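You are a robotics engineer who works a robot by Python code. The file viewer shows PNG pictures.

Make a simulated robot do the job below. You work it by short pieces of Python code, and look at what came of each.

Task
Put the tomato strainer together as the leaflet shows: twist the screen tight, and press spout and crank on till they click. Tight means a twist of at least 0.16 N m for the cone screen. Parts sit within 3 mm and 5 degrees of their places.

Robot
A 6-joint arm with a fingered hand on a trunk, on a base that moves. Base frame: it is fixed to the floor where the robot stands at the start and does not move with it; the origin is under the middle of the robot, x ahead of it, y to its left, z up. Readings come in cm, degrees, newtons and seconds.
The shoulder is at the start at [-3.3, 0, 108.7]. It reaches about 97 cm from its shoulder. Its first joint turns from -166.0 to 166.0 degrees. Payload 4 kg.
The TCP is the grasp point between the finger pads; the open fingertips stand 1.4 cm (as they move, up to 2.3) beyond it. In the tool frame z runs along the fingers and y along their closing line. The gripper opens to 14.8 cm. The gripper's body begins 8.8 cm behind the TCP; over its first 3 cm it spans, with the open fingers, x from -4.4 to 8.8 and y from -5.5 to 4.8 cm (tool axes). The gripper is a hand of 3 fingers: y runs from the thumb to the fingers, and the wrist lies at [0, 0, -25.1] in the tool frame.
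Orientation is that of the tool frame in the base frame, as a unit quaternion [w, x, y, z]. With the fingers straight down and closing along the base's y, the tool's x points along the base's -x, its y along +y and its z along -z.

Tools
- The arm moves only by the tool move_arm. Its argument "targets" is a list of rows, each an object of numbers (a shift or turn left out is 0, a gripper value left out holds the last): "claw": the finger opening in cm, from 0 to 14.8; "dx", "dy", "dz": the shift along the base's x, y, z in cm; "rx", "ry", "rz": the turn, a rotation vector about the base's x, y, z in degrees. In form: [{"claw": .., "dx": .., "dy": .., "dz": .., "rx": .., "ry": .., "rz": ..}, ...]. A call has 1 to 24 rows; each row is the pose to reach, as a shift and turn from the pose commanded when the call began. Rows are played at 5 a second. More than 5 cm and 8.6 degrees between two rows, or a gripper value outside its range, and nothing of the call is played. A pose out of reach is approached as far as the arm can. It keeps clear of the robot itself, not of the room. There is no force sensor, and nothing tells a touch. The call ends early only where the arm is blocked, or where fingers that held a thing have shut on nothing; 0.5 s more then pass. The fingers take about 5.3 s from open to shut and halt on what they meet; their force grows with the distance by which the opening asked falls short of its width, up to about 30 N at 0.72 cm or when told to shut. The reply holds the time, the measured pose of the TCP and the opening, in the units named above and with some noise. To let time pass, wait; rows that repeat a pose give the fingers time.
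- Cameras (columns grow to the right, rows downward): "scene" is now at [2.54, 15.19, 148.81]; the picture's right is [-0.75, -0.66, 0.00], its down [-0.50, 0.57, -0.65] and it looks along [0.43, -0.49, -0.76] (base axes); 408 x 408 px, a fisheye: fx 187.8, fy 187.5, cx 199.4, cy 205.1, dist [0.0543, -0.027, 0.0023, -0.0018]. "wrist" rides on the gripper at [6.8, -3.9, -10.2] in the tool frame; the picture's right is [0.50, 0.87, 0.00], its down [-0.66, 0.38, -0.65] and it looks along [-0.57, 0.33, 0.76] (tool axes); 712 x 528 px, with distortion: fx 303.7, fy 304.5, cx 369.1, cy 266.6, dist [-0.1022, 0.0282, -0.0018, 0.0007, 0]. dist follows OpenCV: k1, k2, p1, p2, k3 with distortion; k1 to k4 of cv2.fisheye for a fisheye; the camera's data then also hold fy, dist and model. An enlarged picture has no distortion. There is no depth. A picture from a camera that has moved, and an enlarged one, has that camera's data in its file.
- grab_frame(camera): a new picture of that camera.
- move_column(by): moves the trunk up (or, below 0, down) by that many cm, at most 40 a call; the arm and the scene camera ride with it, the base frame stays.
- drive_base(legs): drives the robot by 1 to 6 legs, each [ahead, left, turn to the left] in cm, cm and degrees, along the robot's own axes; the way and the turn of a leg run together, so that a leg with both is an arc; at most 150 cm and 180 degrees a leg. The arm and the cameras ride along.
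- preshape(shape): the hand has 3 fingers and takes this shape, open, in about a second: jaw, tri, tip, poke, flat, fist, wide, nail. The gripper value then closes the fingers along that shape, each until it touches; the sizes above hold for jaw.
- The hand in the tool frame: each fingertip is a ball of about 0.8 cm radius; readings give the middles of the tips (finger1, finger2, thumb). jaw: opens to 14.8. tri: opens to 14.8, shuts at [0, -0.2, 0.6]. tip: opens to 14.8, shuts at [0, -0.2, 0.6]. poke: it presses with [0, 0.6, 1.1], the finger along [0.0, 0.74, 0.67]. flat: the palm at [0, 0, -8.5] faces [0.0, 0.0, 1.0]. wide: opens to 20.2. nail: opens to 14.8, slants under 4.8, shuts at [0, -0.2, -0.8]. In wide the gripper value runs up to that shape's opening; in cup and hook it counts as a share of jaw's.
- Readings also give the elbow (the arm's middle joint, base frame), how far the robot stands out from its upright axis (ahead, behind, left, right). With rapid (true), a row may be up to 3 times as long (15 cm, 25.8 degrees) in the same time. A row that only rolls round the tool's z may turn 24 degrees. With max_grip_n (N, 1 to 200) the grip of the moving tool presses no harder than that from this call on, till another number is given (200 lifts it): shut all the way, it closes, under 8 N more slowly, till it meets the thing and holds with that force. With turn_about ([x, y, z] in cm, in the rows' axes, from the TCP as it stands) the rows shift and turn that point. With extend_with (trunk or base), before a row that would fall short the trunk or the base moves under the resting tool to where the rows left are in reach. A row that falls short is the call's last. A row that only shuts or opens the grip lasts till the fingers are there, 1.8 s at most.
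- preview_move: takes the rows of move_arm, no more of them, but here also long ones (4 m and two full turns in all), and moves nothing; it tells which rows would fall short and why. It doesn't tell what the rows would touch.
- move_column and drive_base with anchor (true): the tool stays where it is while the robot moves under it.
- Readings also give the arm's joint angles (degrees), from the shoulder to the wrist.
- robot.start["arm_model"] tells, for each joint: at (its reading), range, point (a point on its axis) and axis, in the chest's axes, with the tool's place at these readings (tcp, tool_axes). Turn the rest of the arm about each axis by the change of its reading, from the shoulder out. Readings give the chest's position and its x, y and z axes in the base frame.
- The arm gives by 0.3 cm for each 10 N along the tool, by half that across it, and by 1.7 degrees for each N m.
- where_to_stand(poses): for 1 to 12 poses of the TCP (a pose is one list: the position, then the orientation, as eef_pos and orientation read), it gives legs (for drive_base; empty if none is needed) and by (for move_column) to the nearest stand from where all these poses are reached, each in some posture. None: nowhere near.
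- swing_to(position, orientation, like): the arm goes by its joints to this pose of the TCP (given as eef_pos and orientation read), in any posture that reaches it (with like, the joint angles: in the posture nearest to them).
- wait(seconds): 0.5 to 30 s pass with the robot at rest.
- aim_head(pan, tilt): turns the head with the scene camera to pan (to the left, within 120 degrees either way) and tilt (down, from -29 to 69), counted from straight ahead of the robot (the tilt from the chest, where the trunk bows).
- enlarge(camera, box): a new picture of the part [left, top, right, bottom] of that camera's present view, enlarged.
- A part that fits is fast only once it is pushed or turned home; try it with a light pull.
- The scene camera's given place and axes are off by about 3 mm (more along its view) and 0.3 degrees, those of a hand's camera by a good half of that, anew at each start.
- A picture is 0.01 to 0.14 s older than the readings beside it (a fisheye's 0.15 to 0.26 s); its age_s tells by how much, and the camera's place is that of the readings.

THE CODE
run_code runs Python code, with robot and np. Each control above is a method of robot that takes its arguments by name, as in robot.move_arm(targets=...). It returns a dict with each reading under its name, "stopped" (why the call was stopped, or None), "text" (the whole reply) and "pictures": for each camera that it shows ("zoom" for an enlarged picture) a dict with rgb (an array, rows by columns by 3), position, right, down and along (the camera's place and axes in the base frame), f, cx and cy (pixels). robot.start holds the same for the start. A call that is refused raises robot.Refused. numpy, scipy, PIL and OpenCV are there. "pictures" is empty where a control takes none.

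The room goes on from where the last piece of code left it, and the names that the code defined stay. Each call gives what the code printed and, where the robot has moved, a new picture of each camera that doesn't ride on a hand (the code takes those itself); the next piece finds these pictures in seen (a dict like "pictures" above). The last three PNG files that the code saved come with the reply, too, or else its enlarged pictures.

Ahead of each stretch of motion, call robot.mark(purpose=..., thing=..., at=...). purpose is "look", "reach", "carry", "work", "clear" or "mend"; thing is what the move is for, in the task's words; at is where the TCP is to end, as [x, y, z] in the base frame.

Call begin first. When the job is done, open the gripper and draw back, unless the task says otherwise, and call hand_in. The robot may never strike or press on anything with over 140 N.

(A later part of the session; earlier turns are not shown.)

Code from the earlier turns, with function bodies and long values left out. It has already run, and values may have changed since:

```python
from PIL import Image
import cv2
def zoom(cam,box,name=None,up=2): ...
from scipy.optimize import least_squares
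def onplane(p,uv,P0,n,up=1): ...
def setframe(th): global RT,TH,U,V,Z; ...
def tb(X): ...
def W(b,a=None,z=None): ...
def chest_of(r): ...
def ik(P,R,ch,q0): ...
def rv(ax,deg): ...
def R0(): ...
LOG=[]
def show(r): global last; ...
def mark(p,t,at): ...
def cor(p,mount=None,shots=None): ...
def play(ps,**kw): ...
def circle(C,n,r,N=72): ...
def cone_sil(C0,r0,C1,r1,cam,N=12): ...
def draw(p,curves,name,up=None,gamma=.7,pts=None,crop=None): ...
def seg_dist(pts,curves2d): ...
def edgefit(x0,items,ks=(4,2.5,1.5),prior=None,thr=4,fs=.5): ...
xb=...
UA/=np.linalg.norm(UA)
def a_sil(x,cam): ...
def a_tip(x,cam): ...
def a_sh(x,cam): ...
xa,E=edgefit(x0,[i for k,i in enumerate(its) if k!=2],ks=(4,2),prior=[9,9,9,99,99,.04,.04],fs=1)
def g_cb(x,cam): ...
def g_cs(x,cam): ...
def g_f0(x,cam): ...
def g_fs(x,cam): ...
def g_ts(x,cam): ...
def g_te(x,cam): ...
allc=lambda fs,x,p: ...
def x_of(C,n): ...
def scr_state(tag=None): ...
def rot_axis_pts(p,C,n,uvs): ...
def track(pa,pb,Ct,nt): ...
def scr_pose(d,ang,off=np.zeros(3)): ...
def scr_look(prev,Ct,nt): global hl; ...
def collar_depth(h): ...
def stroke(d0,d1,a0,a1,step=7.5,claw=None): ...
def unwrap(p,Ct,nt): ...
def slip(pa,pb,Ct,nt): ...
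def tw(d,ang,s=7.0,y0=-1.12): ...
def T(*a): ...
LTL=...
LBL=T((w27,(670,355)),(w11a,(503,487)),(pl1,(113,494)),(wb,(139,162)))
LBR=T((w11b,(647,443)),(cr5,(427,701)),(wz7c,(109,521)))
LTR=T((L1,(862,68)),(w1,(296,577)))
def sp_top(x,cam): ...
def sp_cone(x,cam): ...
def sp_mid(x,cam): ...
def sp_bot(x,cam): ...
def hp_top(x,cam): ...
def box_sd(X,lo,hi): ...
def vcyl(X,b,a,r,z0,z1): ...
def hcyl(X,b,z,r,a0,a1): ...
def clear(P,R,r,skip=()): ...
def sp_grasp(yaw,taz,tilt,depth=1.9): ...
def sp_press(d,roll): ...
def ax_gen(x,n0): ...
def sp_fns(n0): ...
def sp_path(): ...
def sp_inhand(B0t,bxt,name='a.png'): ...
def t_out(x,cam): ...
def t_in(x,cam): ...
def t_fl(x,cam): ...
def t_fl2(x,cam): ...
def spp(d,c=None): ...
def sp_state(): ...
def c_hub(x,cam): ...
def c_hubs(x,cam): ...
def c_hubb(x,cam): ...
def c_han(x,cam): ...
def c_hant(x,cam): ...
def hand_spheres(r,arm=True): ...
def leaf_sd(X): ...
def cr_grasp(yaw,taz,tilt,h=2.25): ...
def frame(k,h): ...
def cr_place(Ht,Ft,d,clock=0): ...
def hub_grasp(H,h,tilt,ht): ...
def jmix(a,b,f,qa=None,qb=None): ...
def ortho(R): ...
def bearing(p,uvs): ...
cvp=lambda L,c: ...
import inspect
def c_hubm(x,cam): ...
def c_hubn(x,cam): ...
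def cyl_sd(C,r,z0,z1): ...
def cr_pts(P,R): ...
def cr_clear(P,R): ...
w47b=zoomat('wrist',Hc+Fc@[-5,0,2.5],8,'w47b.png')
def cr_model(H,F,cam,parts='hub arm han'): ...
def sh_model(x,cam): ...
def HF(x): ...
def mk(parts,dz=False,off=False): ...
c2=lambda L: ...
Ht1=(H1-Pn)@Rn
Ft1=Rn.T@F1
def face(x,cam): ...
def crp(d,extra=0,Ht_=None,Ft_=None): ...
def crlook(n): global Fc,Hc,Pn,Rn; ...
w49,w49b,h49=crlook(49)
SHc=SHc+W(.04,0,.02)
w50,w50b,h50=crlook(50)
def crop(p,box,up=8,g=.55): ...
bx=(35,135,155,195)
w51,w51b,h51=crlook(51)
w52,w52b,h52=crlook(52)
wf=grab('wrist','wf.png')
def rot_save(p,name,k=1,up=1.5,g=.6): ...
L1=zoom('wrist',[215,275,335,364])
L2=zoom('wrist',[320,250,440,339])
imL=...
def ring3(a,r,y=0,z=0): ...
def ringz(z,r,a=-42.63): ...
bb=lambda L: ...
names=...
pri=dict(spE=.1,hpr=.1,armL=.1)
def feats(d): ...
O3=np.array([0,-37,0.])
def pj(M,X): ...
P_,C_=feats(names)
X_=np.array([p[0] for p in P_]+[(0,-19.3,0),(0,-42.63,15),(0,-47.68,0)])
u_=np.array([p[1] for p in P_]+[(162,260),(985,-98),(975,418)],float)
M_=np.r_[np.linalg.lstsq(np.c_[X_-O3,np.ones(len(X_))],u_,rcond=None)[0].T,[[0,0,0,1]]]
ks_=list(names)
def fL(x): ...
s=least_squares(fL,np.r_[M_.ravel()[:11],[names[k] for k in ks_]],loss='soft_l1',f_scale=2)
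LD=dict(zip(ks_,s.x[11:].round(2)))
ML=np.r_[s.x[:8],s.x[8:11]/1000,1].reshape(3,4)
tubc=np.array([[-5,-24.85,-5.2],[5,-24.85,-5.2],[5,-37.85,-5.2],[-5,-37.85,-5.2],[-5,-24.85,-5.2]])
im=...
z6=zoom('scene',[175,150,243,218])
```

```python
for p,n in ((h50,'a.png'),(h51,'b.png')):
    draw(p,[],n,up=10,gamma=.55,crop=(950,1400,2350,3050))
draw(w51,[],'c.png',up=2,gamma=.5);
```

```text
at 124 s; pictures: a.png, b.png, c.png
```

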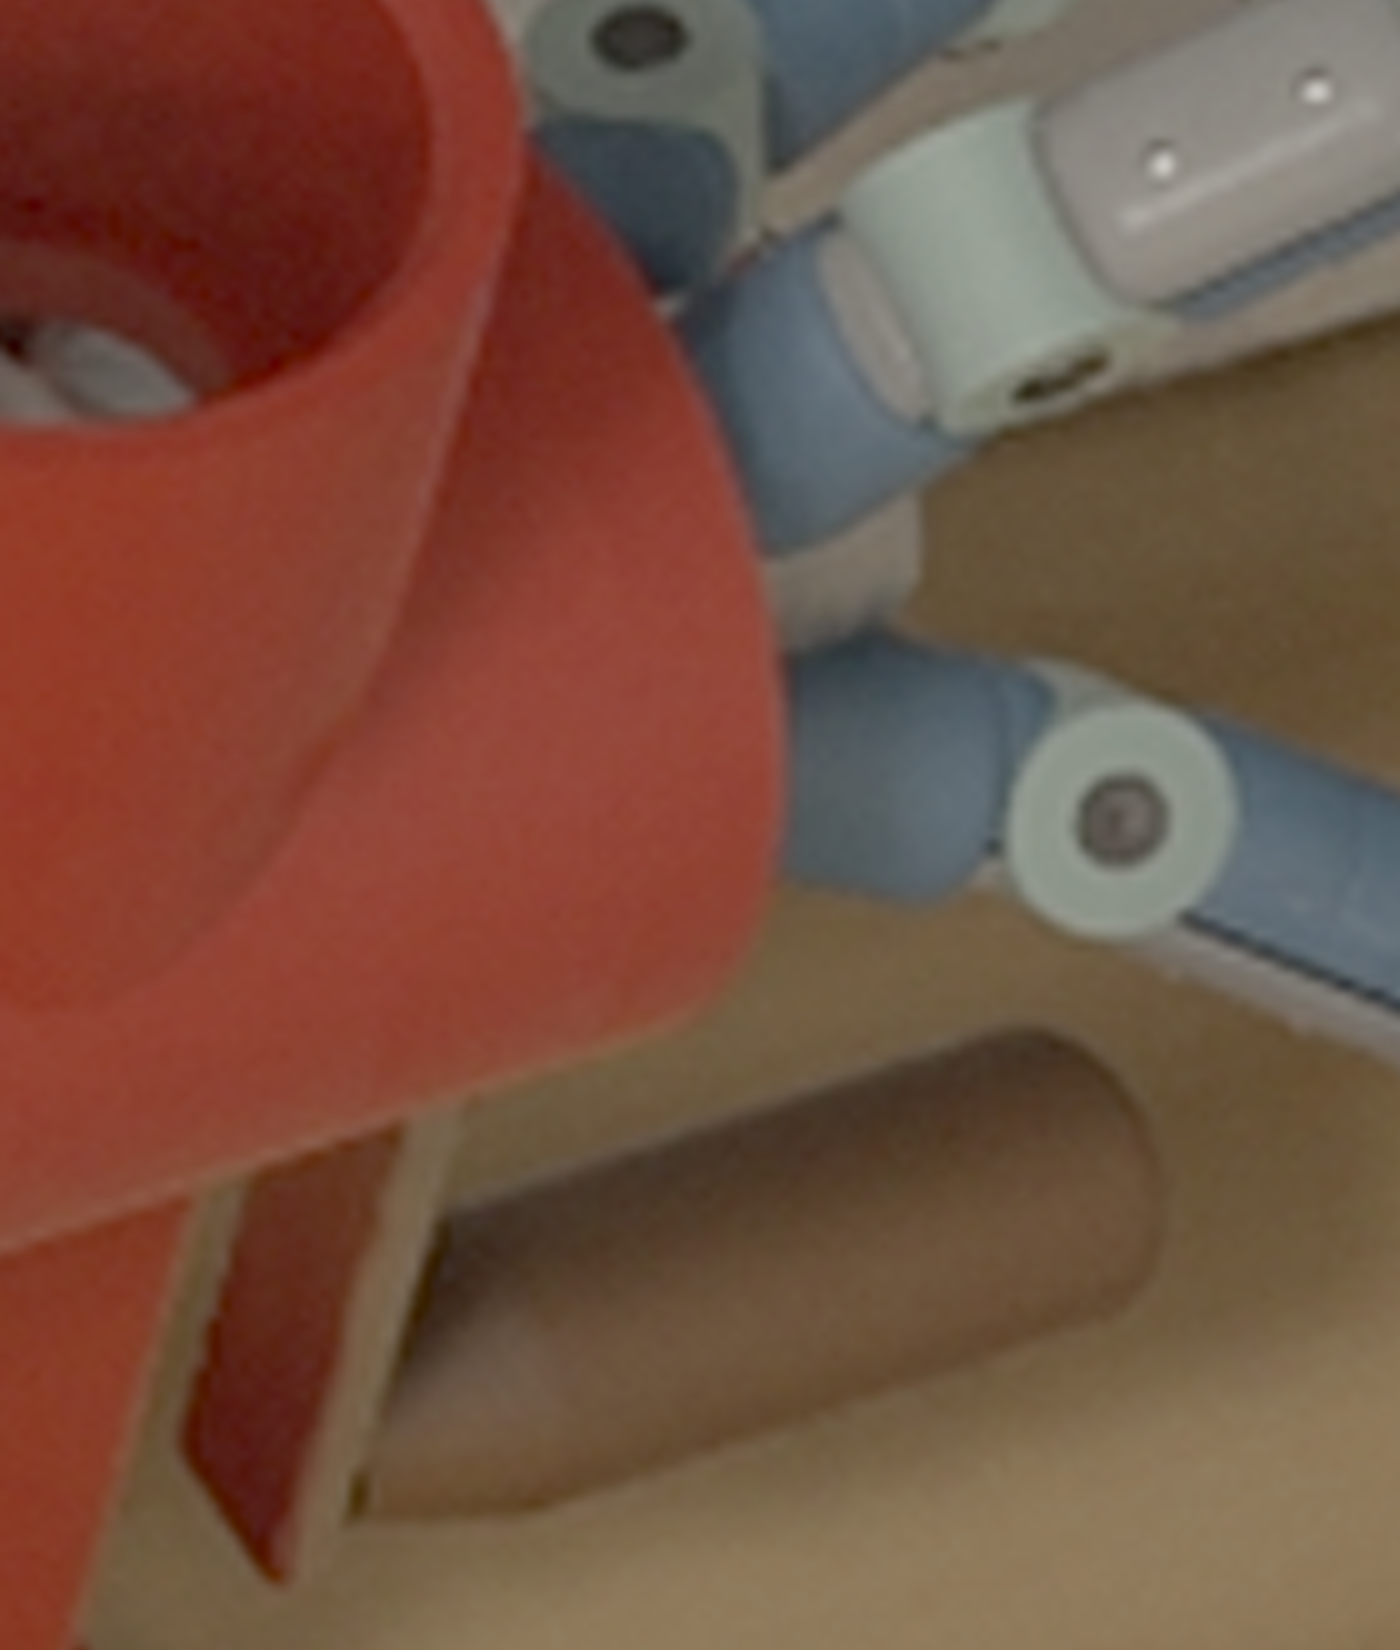

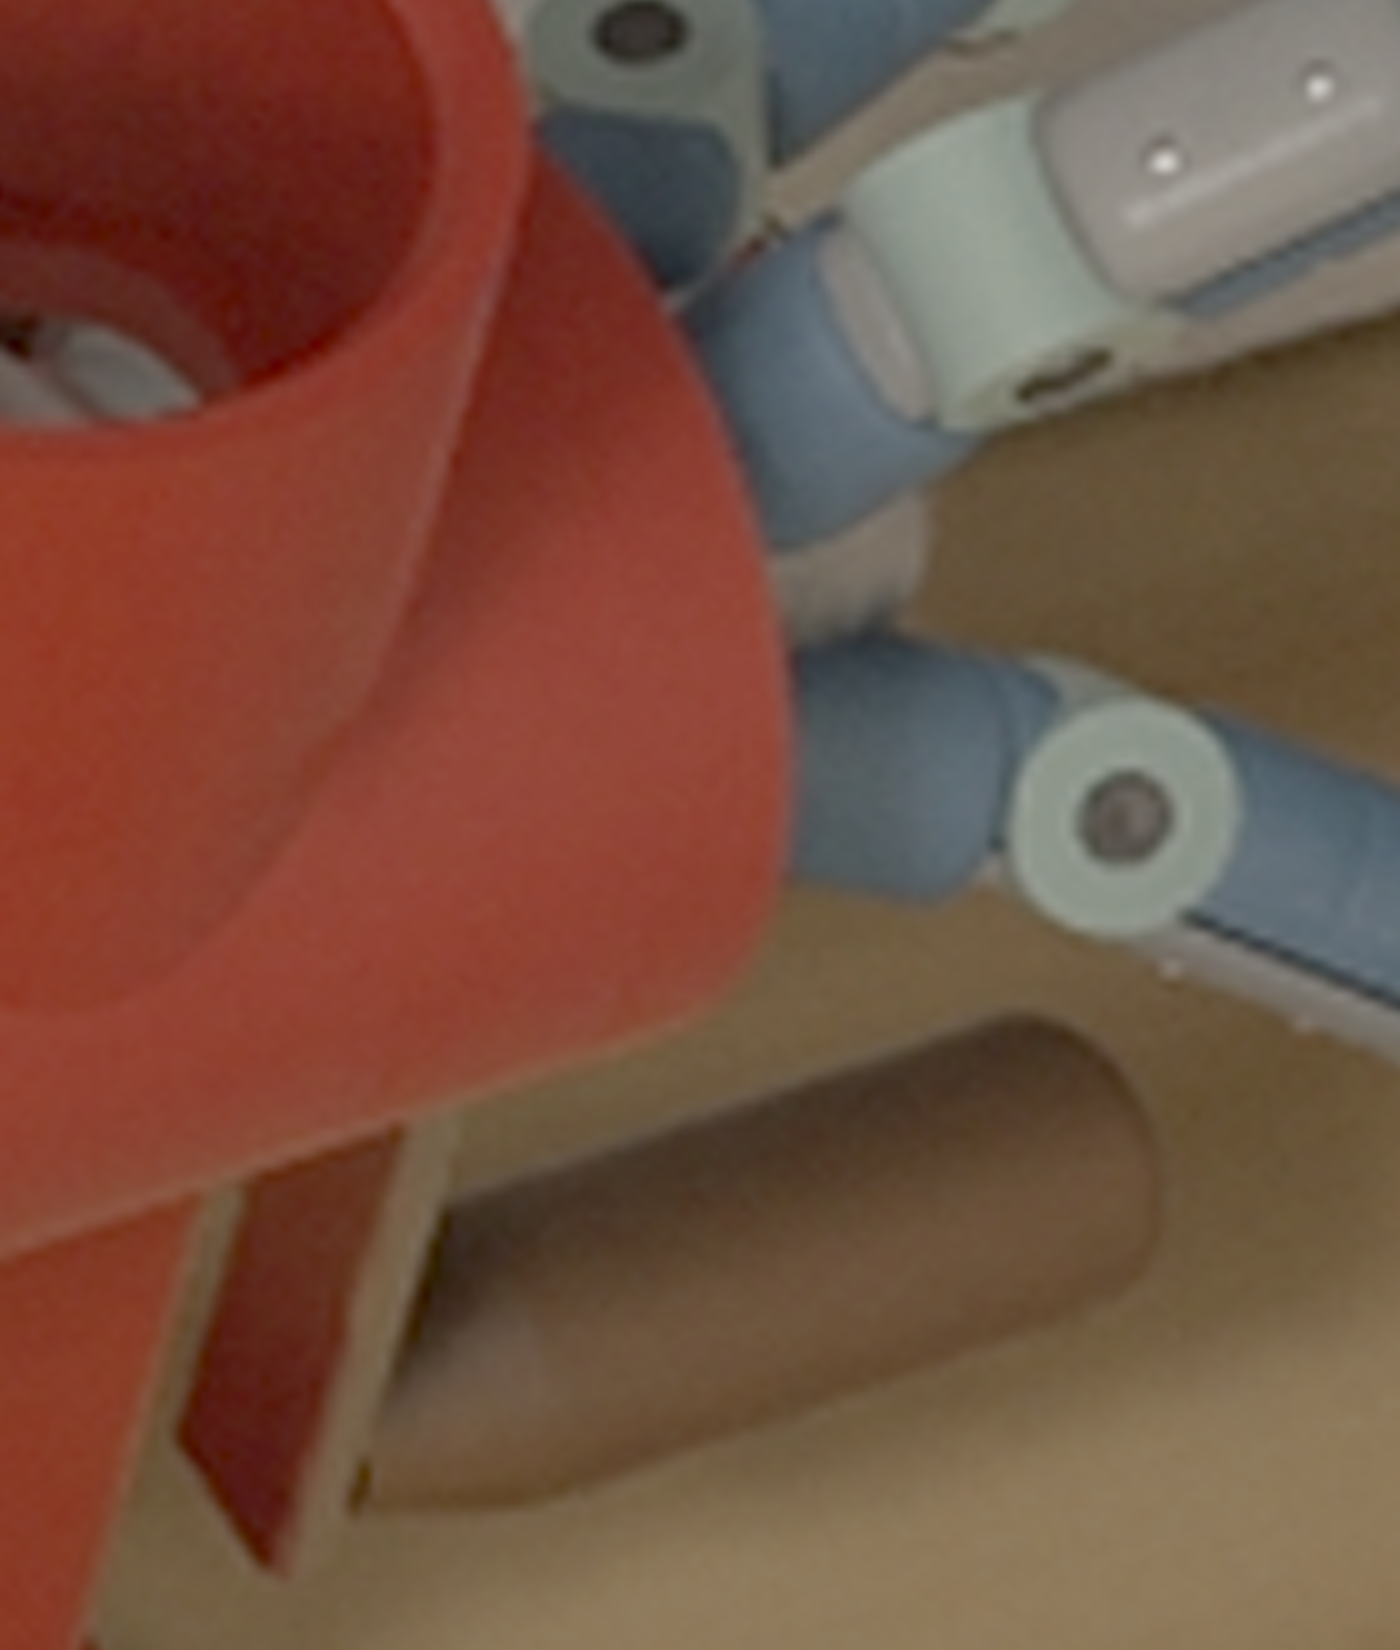

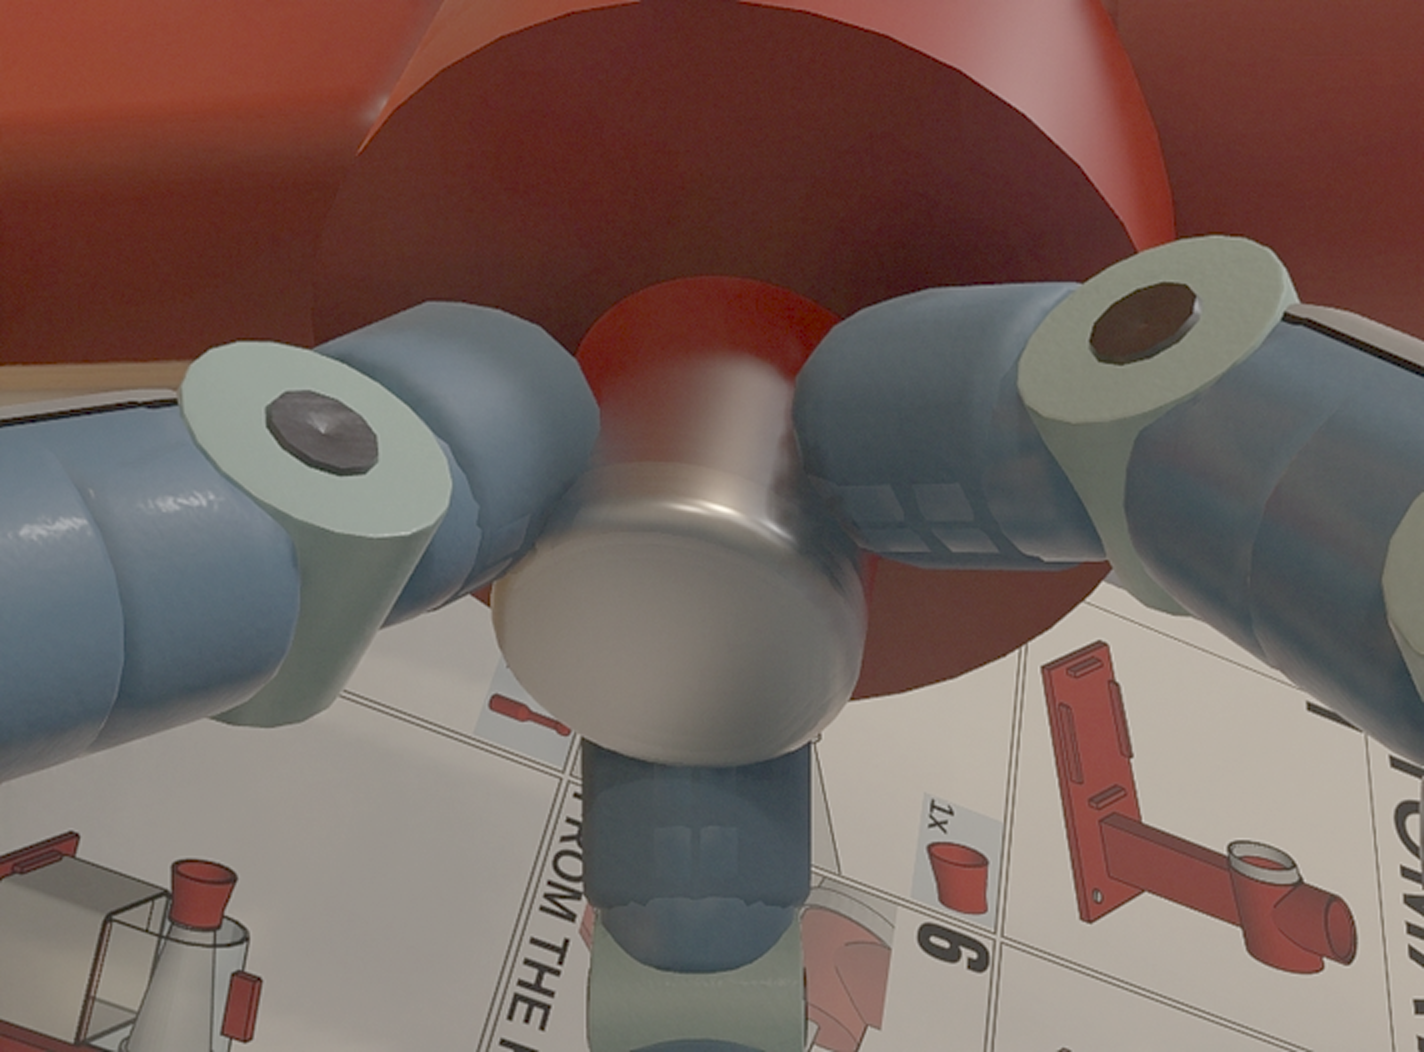

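```python
c3=lambda L:[((u+950)/4,(v+1400)/4) for u,v in L]
f_face=lambda x,cam:[circle(W(x[0],x[1],x[2]),UA,3.35)]+cone_sil(W(x[0],x[1],x[2]),3.35,W(x[0],x[1]+8,x[2]),3.35,cam,3)
f_hub=lambda x,cam:[circle(W(x[0]+x[4],x[1]-x[3],x[2]+x[5]),UA,1.25)]
f_han=lambda x,cam:[circle(W(x[0]+x[6],x[1]-x[7],x[2]-10),UA,1.15)]+cone_sil(W(x[0]+x[6],x[1]-x[7],x[2]-10),1.15,W(x[0]+x[6],x[1]-1.5,x[2]-10),1.15,cam,3)
f_arm=lambda x,cam:[W(np.array([[x[0]+x[6]*.2+.8,x[1]-x[8],x[2]-2],[x[0]+x[6]+.8,x[1]-x[8],x[2]-10.8],[x[0]+x[6]-.8,x[1]-x[8],x[2]-10.8],[x[0]+x[6]*.2-.8,x[1]-x[8],x[2]-2]]))]
it=[(h50,f_face,c3([(560,172),(620,245),(690,365),(740,490),(772,610),(787,750),(778,890),(745,965),(700,1010),(480,1085),(250,1162),(20,1243)])),
    (h50,f_hub,c3([(918,495),(923,540),(918,580),(900,610)])),
    (h50,f_han,c3([(600,1165),(800,1095),(1040,1025),(1110,1070),(1155,1150),(1163,1230),(1135,1305),(950,1372),(650,1477)])),
    (h50,f_arm,c3([(245,1175),(210,1330),(182,1445),(230,1522),(275,1585),(345,1330),(402,1135)]))]
xg,E=edgefit([57.25,-47.7,98.2,2.8,0,0,0,7.5,.2],it,ks=(4,),prior=[.3,.3,.05,1,.05,.05,1,1,1])
w2_=lambda L:[(u*.75,v*.75) for u,v in L]
f_hubw=lambda x,cam:[circle(W(x[0]+x[4],x[1]-x[3],x[2]+x[5]),UA,x[7]),circle(W(x[0]+x[4],x[1]-x[6],x[2]+x[5]),UA,x[7])]
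it=[(w51,f_face,w2_([(358,152),(400,98),(500,38),(640,1),(790,10),(900,42),(1000,95),(1080,165),(1137,245),(1108,565),(1030,635),(940,678),(860,698),(488,605)])),
    (w51,f_hubw,w2_([(580,352),(610,310),(660,284),(715,276),(780,288),(835,318),(493,610),(505,665),(545,718),(610,752),(690,767),(770,755),(830,718),(860,660)]))]
xg2,E=edgefit([57.25,-47.7,98.2,2.8,-.05,-.05,.2,1.25],it,ks=(4,),prior=[.3,.3,.3,1,.01,.01,1,.03])
```

```text
fit [ 57.248 -47.781  98.194   2.5    -0.021  -0.014  -0.08    7.365   0.094] [(12, 0.27), (4, 0.18), (9, 0.24), (7, 0.47)]
fit [ 57.391 -47.721  98.041   2.643  -0.046   0.02    0.084   1.243] [(14, 0.58), (14, 0.23)]
at 124 s; pictures: none, as the robot has not moved
```

```python
def crq(d,tilt=0,lat=(0,0),roll=0,piv=.95):
    R=rv(UA,roll)@rv(V,-tilt)@frame(-UA,Z)@Ft1.T;return SHc+(d-piv)*UA+W(lat[0],0,lat[1])-R@(Ht1+piv*Ft1[:,2]),R
mark('mend','auger',crq(1.7,11)[0])
r=play([(*crq(d,t),None) for d,t in ((2.2,0),(2.33,2),(2.33,6.5),(2.33,11),(2.15,11),(1.95,11))])
w53,w53b,h53=crlook(53)
Image.fromarray(np.vstack([crop(p,bx) for p in (h49,h52,h53)])).save('a.png')
```

```text
t 125.9 stopped None tcp(b,a,z) [ 57.08 -50.15  98.2 ] rot [ 61.3 -34.3  41.1] w 2.66 q [45.0, 44.4, 0.0, 84.2, 50.7, 102.5, -112.3]
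  tips [[1.53, 0.85, 0.36], [-1.55, 0.9, 0.39], [0.01, -1.66, 0.42]] base [5.7, -35.88, -19.0] chest [-0.09, -33.47, 109.16]
  err [ 0.09  0.16 -0.13] [ 0.39 -0.02  0.24]
  cam-tcp [ 57.12 -50.35  98.43] err [ 0.13 -0.04  0.11] [0.34 0.05 0.33]
at 126 s; pictures: scene, b.png, c.png, a.png
```

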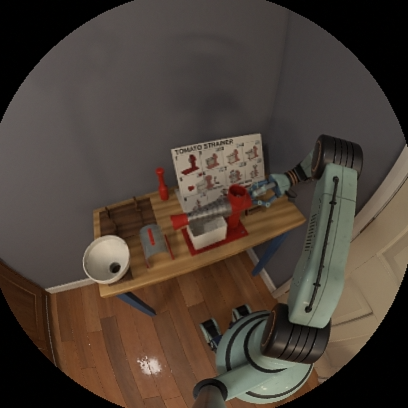

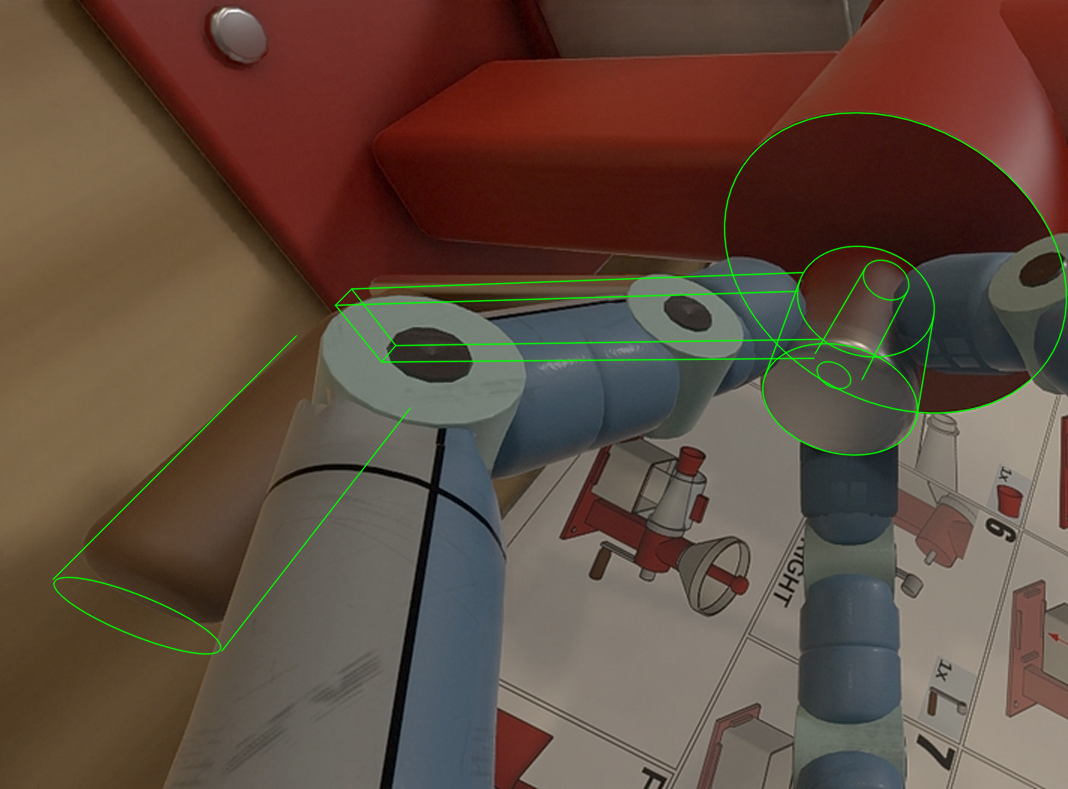

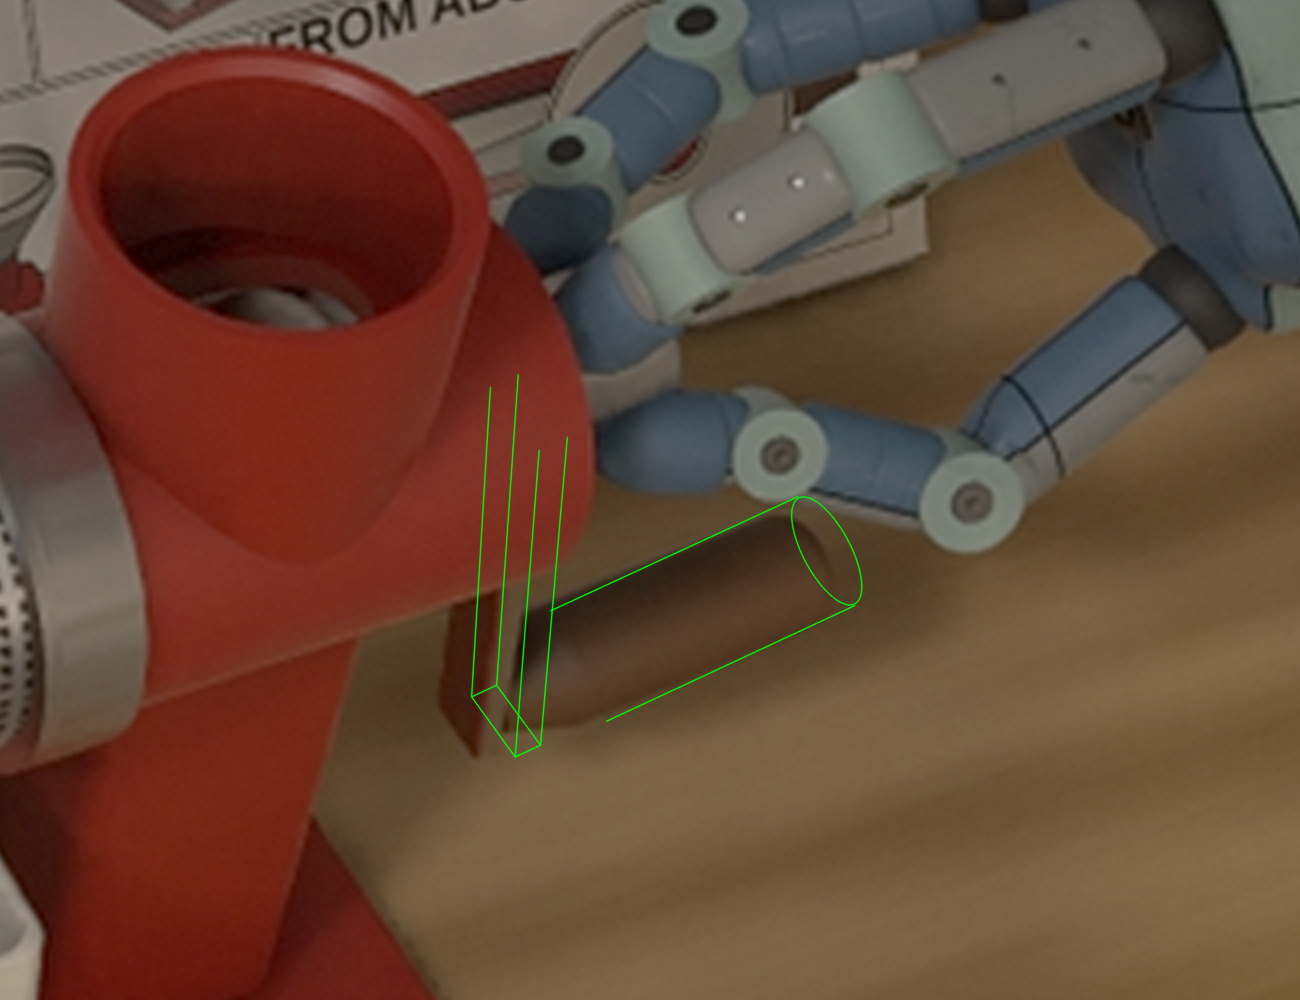

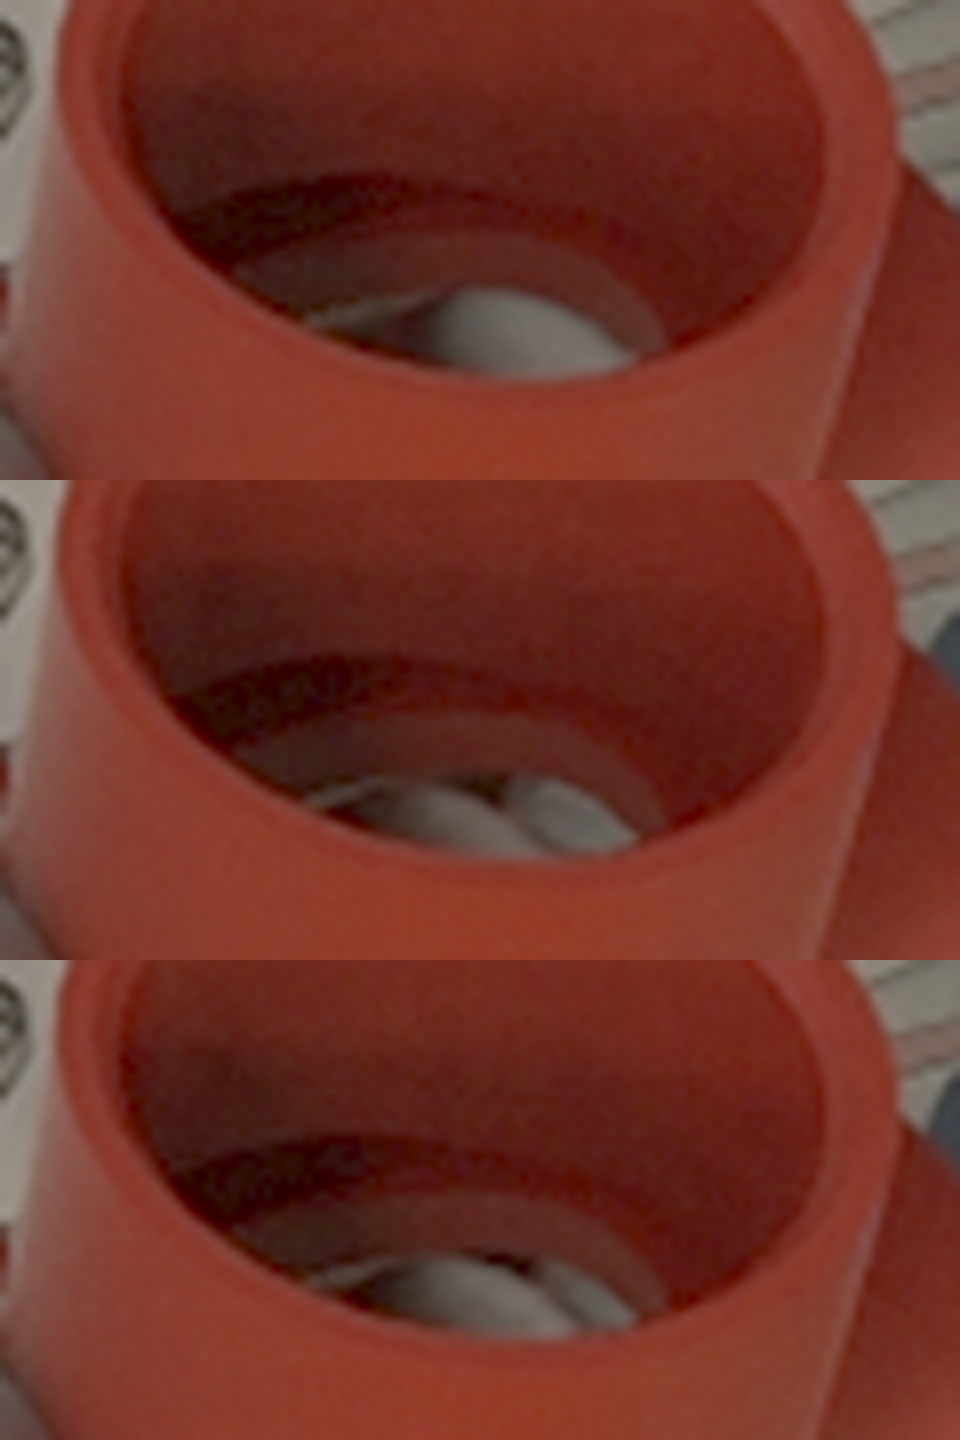

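```python
r=play([(*crq(d,t),None) for d,t in ((1.7,11),(1.45,11),(1.3,11))])
w54,w54b,h54=crlook(54)
Image.fromarray(np.vstack([crop(p,bx) for p in (h49,h53,h54)])).save('a.png')
L3=zoom('wrist',[345,270,465,359]);L4=zoom('wrist',[225,265,345,354])
```

```text
t 126.7 stopped None tcp(b,a,z) [ 57.11 -50.72  98.29] rot [ 61.3 -34.2  41.2] w 2.66 q [45.4, 44.9, 0.0, 83.3, 50.5, 103.0, -112.2]
  tips [[1.53, 0.85, 0.36], [-1.55, 0.9, 0.39], [0.01, -1.66, 0.42]] base [5.7, -35.87, -19.0] chest [-0.06, -33.51, 109.12]
  err [ 0.12  0.25 -0.04] [0.35 0.05 0.36]
  cam-tcp [ 57.12 -50.82  98.3 ] err [ 0.13  0.15 -0.03] [0.38 0.11 0.31]
at 127 s; pictures: scene, b.png, c.png, a.png
```

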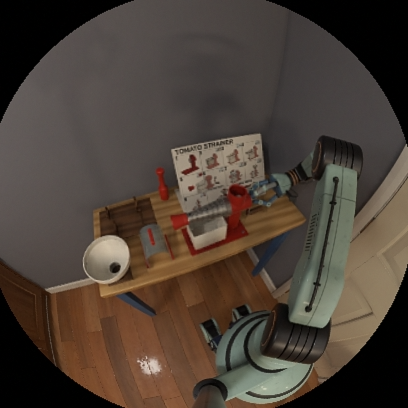

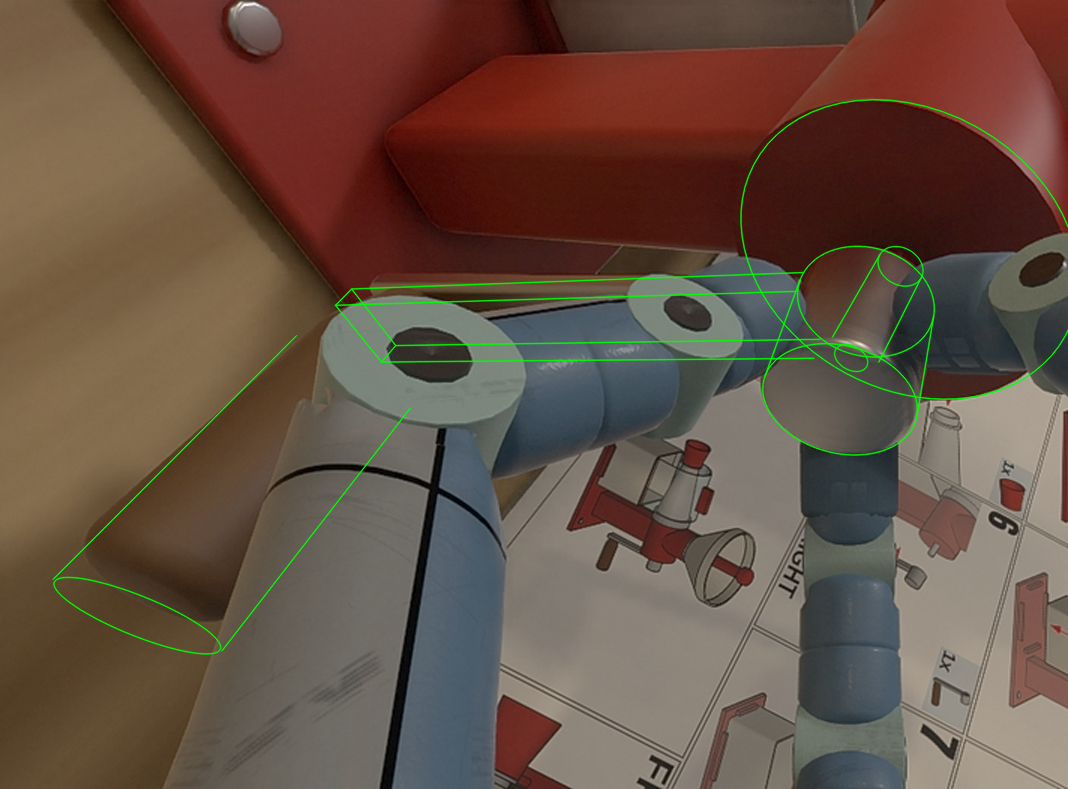

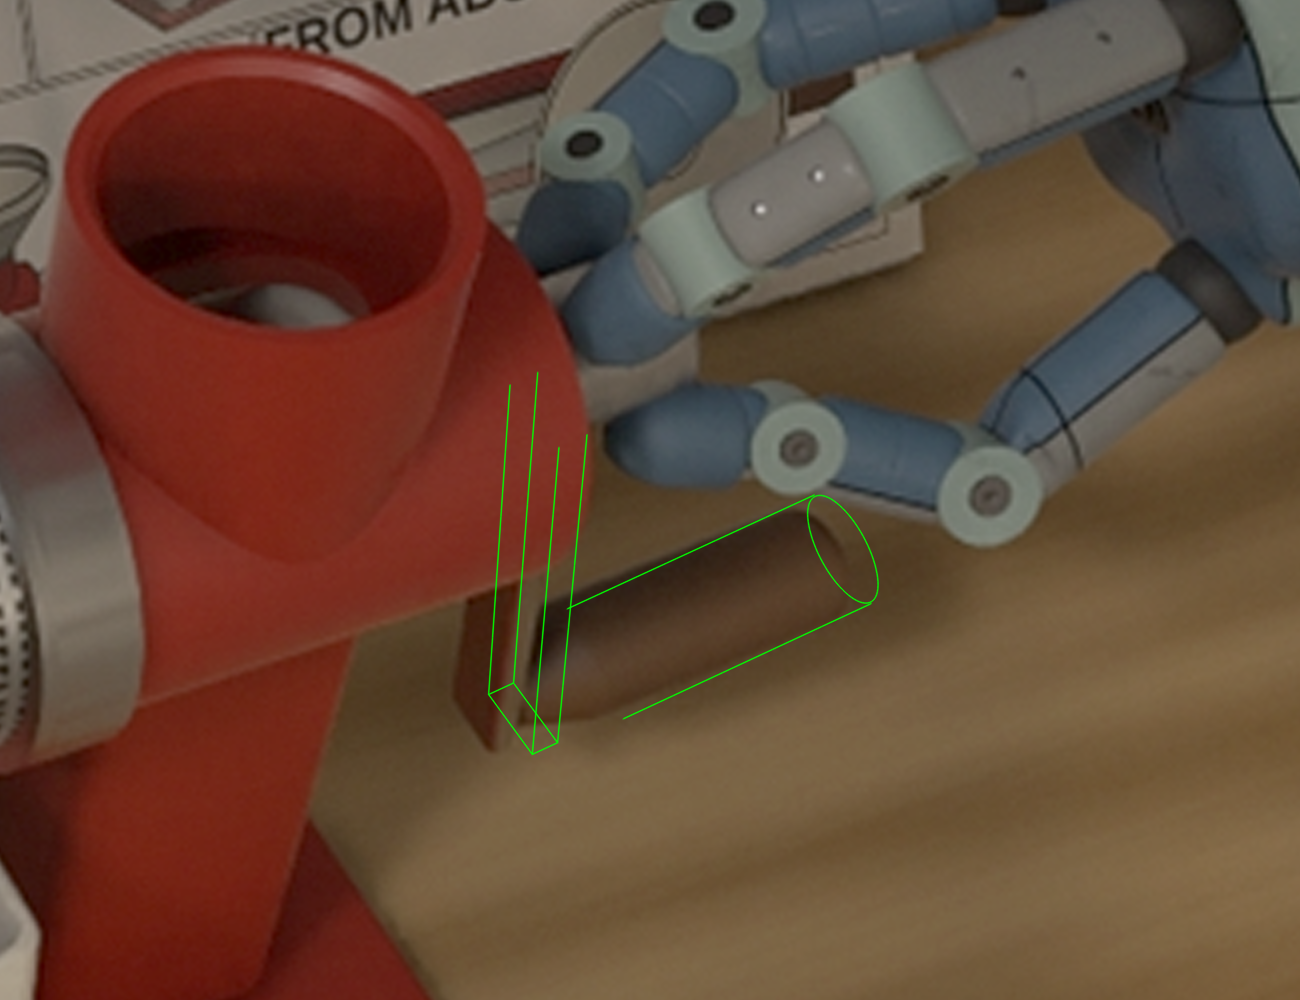

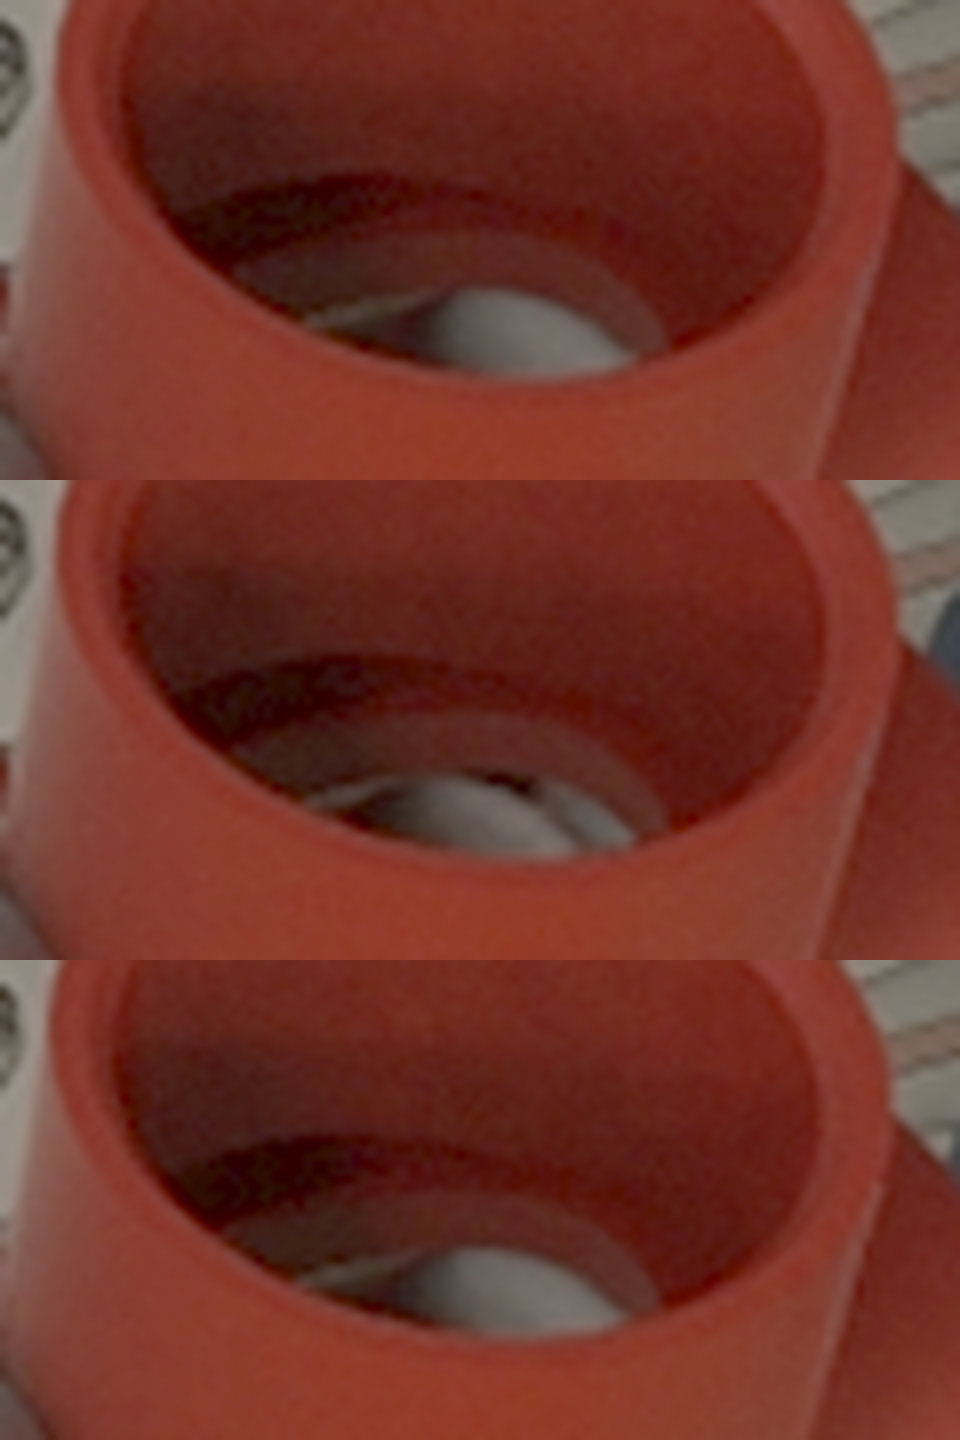

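```python
ch=chest_of(last)
for ro in (-50,-40,-20,0,20,40,50):
    P,R=crq(1.9,0,(0,.75),ro);q,e,ok=ik(P,R,ch,last['joint angles']);print(ro,q.round(0),ok,tb(P-25.1*R[:,2]).round(1),clear(P,R,1.8,skip=('body',)))
rot_save(L3,'a.png');rot_save(L4,'b.png')
```

```text
-50 [  47.   51.    0.   85.   62.  113. -163.] True [ 51.7 -74.9 100.2] (2.11, 'wallR')
-40 [  47.   51.    0.   85.   61.  112. -153.] True [ 52.  -74.9 101.1] (2.1, 'wallR')
-20 [  47.   50.    0.   84.   58.  110. -132.] True [ 53.1 -74.9 102.6] (2.1, 'wallR')
0 [  46.   50.    0.   81.   55.  111. -112.] True [ 54.6 -74.9 103.7] (2.09, 'wallR')
20 [ 45.  50.   0.  78.  53. 113. -91.] True [ 56.3 -74.9 104.2] (2.09, 'wallR')
40 [ 43.  52.   0.  74.  50. 116. -71.] False [ 58.2 -74.9 104. ] (2.08, 'wallR')
50 [ 43.  53.   0.  72.  50. 117. -60.] False [ 59.  -74.9 103.7] (2.07, 'wallR')
at 127 s; pictures: a.png, b.png
```

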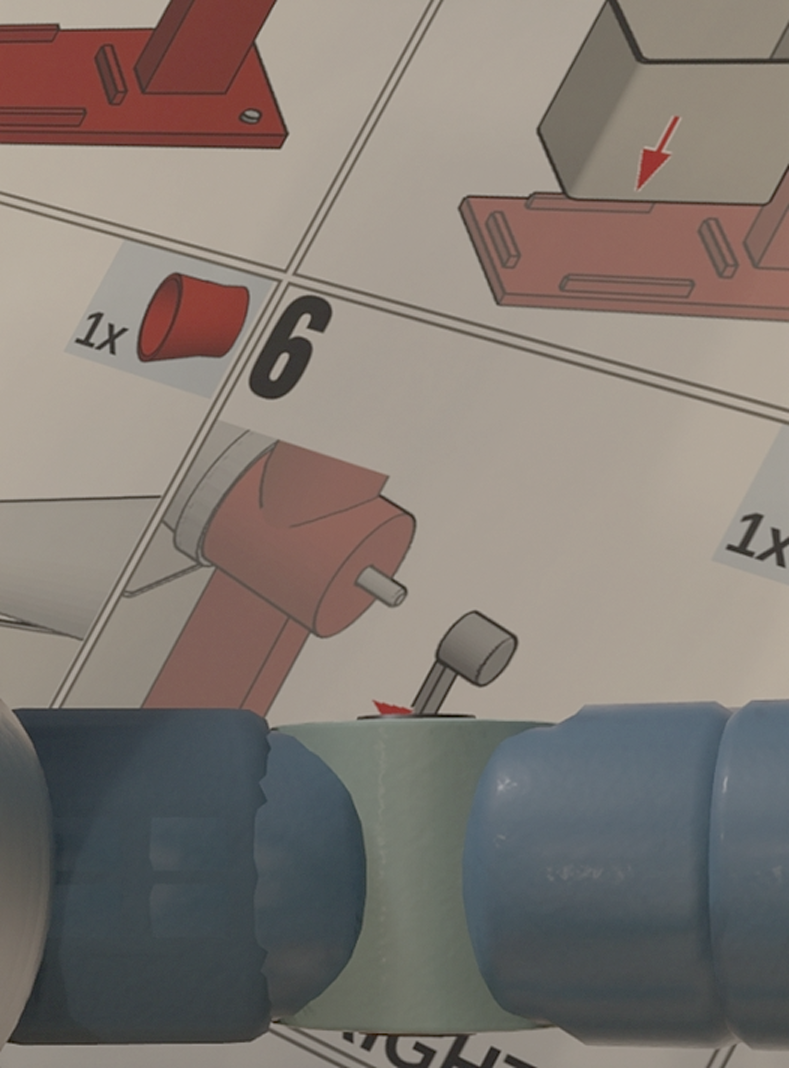

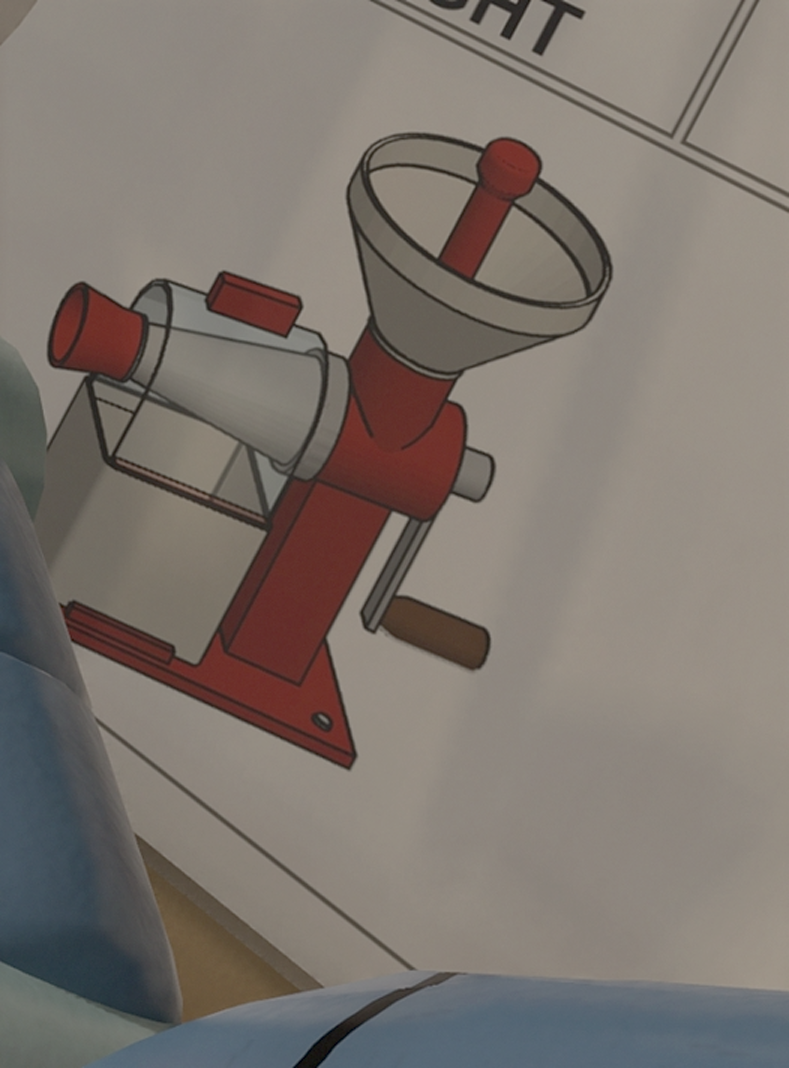

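```python
SHc=SHc+W(.06,0,0)
mark('work','crank',crq(2.2)[0])
r=play([(*crq(d,t,(0,l)),None) for d,t,l in ((1.42,6,0),(1.5,0,0),(1.68,0,.05),(1.68,0,.45),(1.68,0,.85))])
w55,w55b,h55=crlook(55)
Image.fromarray(np.vstack([crop(p,bx) for p in (h49,h54,h55)])).save('a.png')
```

```text
t 128.2 stopped None tcp(b,a,z) [ 57.17 -50.47  98.68] rot [ 70.7 -38.4  38.3] w 2.75 q [45.7, 49.8, 0.0, 80.7, 54.9, 110.5, -111.6]
  tips [[1.3, 0.58, 0.27], [-1.77, 0.66, 0.42], [-0.03, -1.94, 0.43]] base [5.7, -35.88, -19.0] chest [0.0, -33.67, 109.15]
  err [ 0.12  0.14 -0.31] [-0.45  0.15  0.11]
  cam-tcp [ 57.18 -50.58  98.78] err [ 0.13  0.02 -0.21] [-0.4   0.16  0.04]
at 128 s; pictures: scene, b.png, c.png, a.png
```

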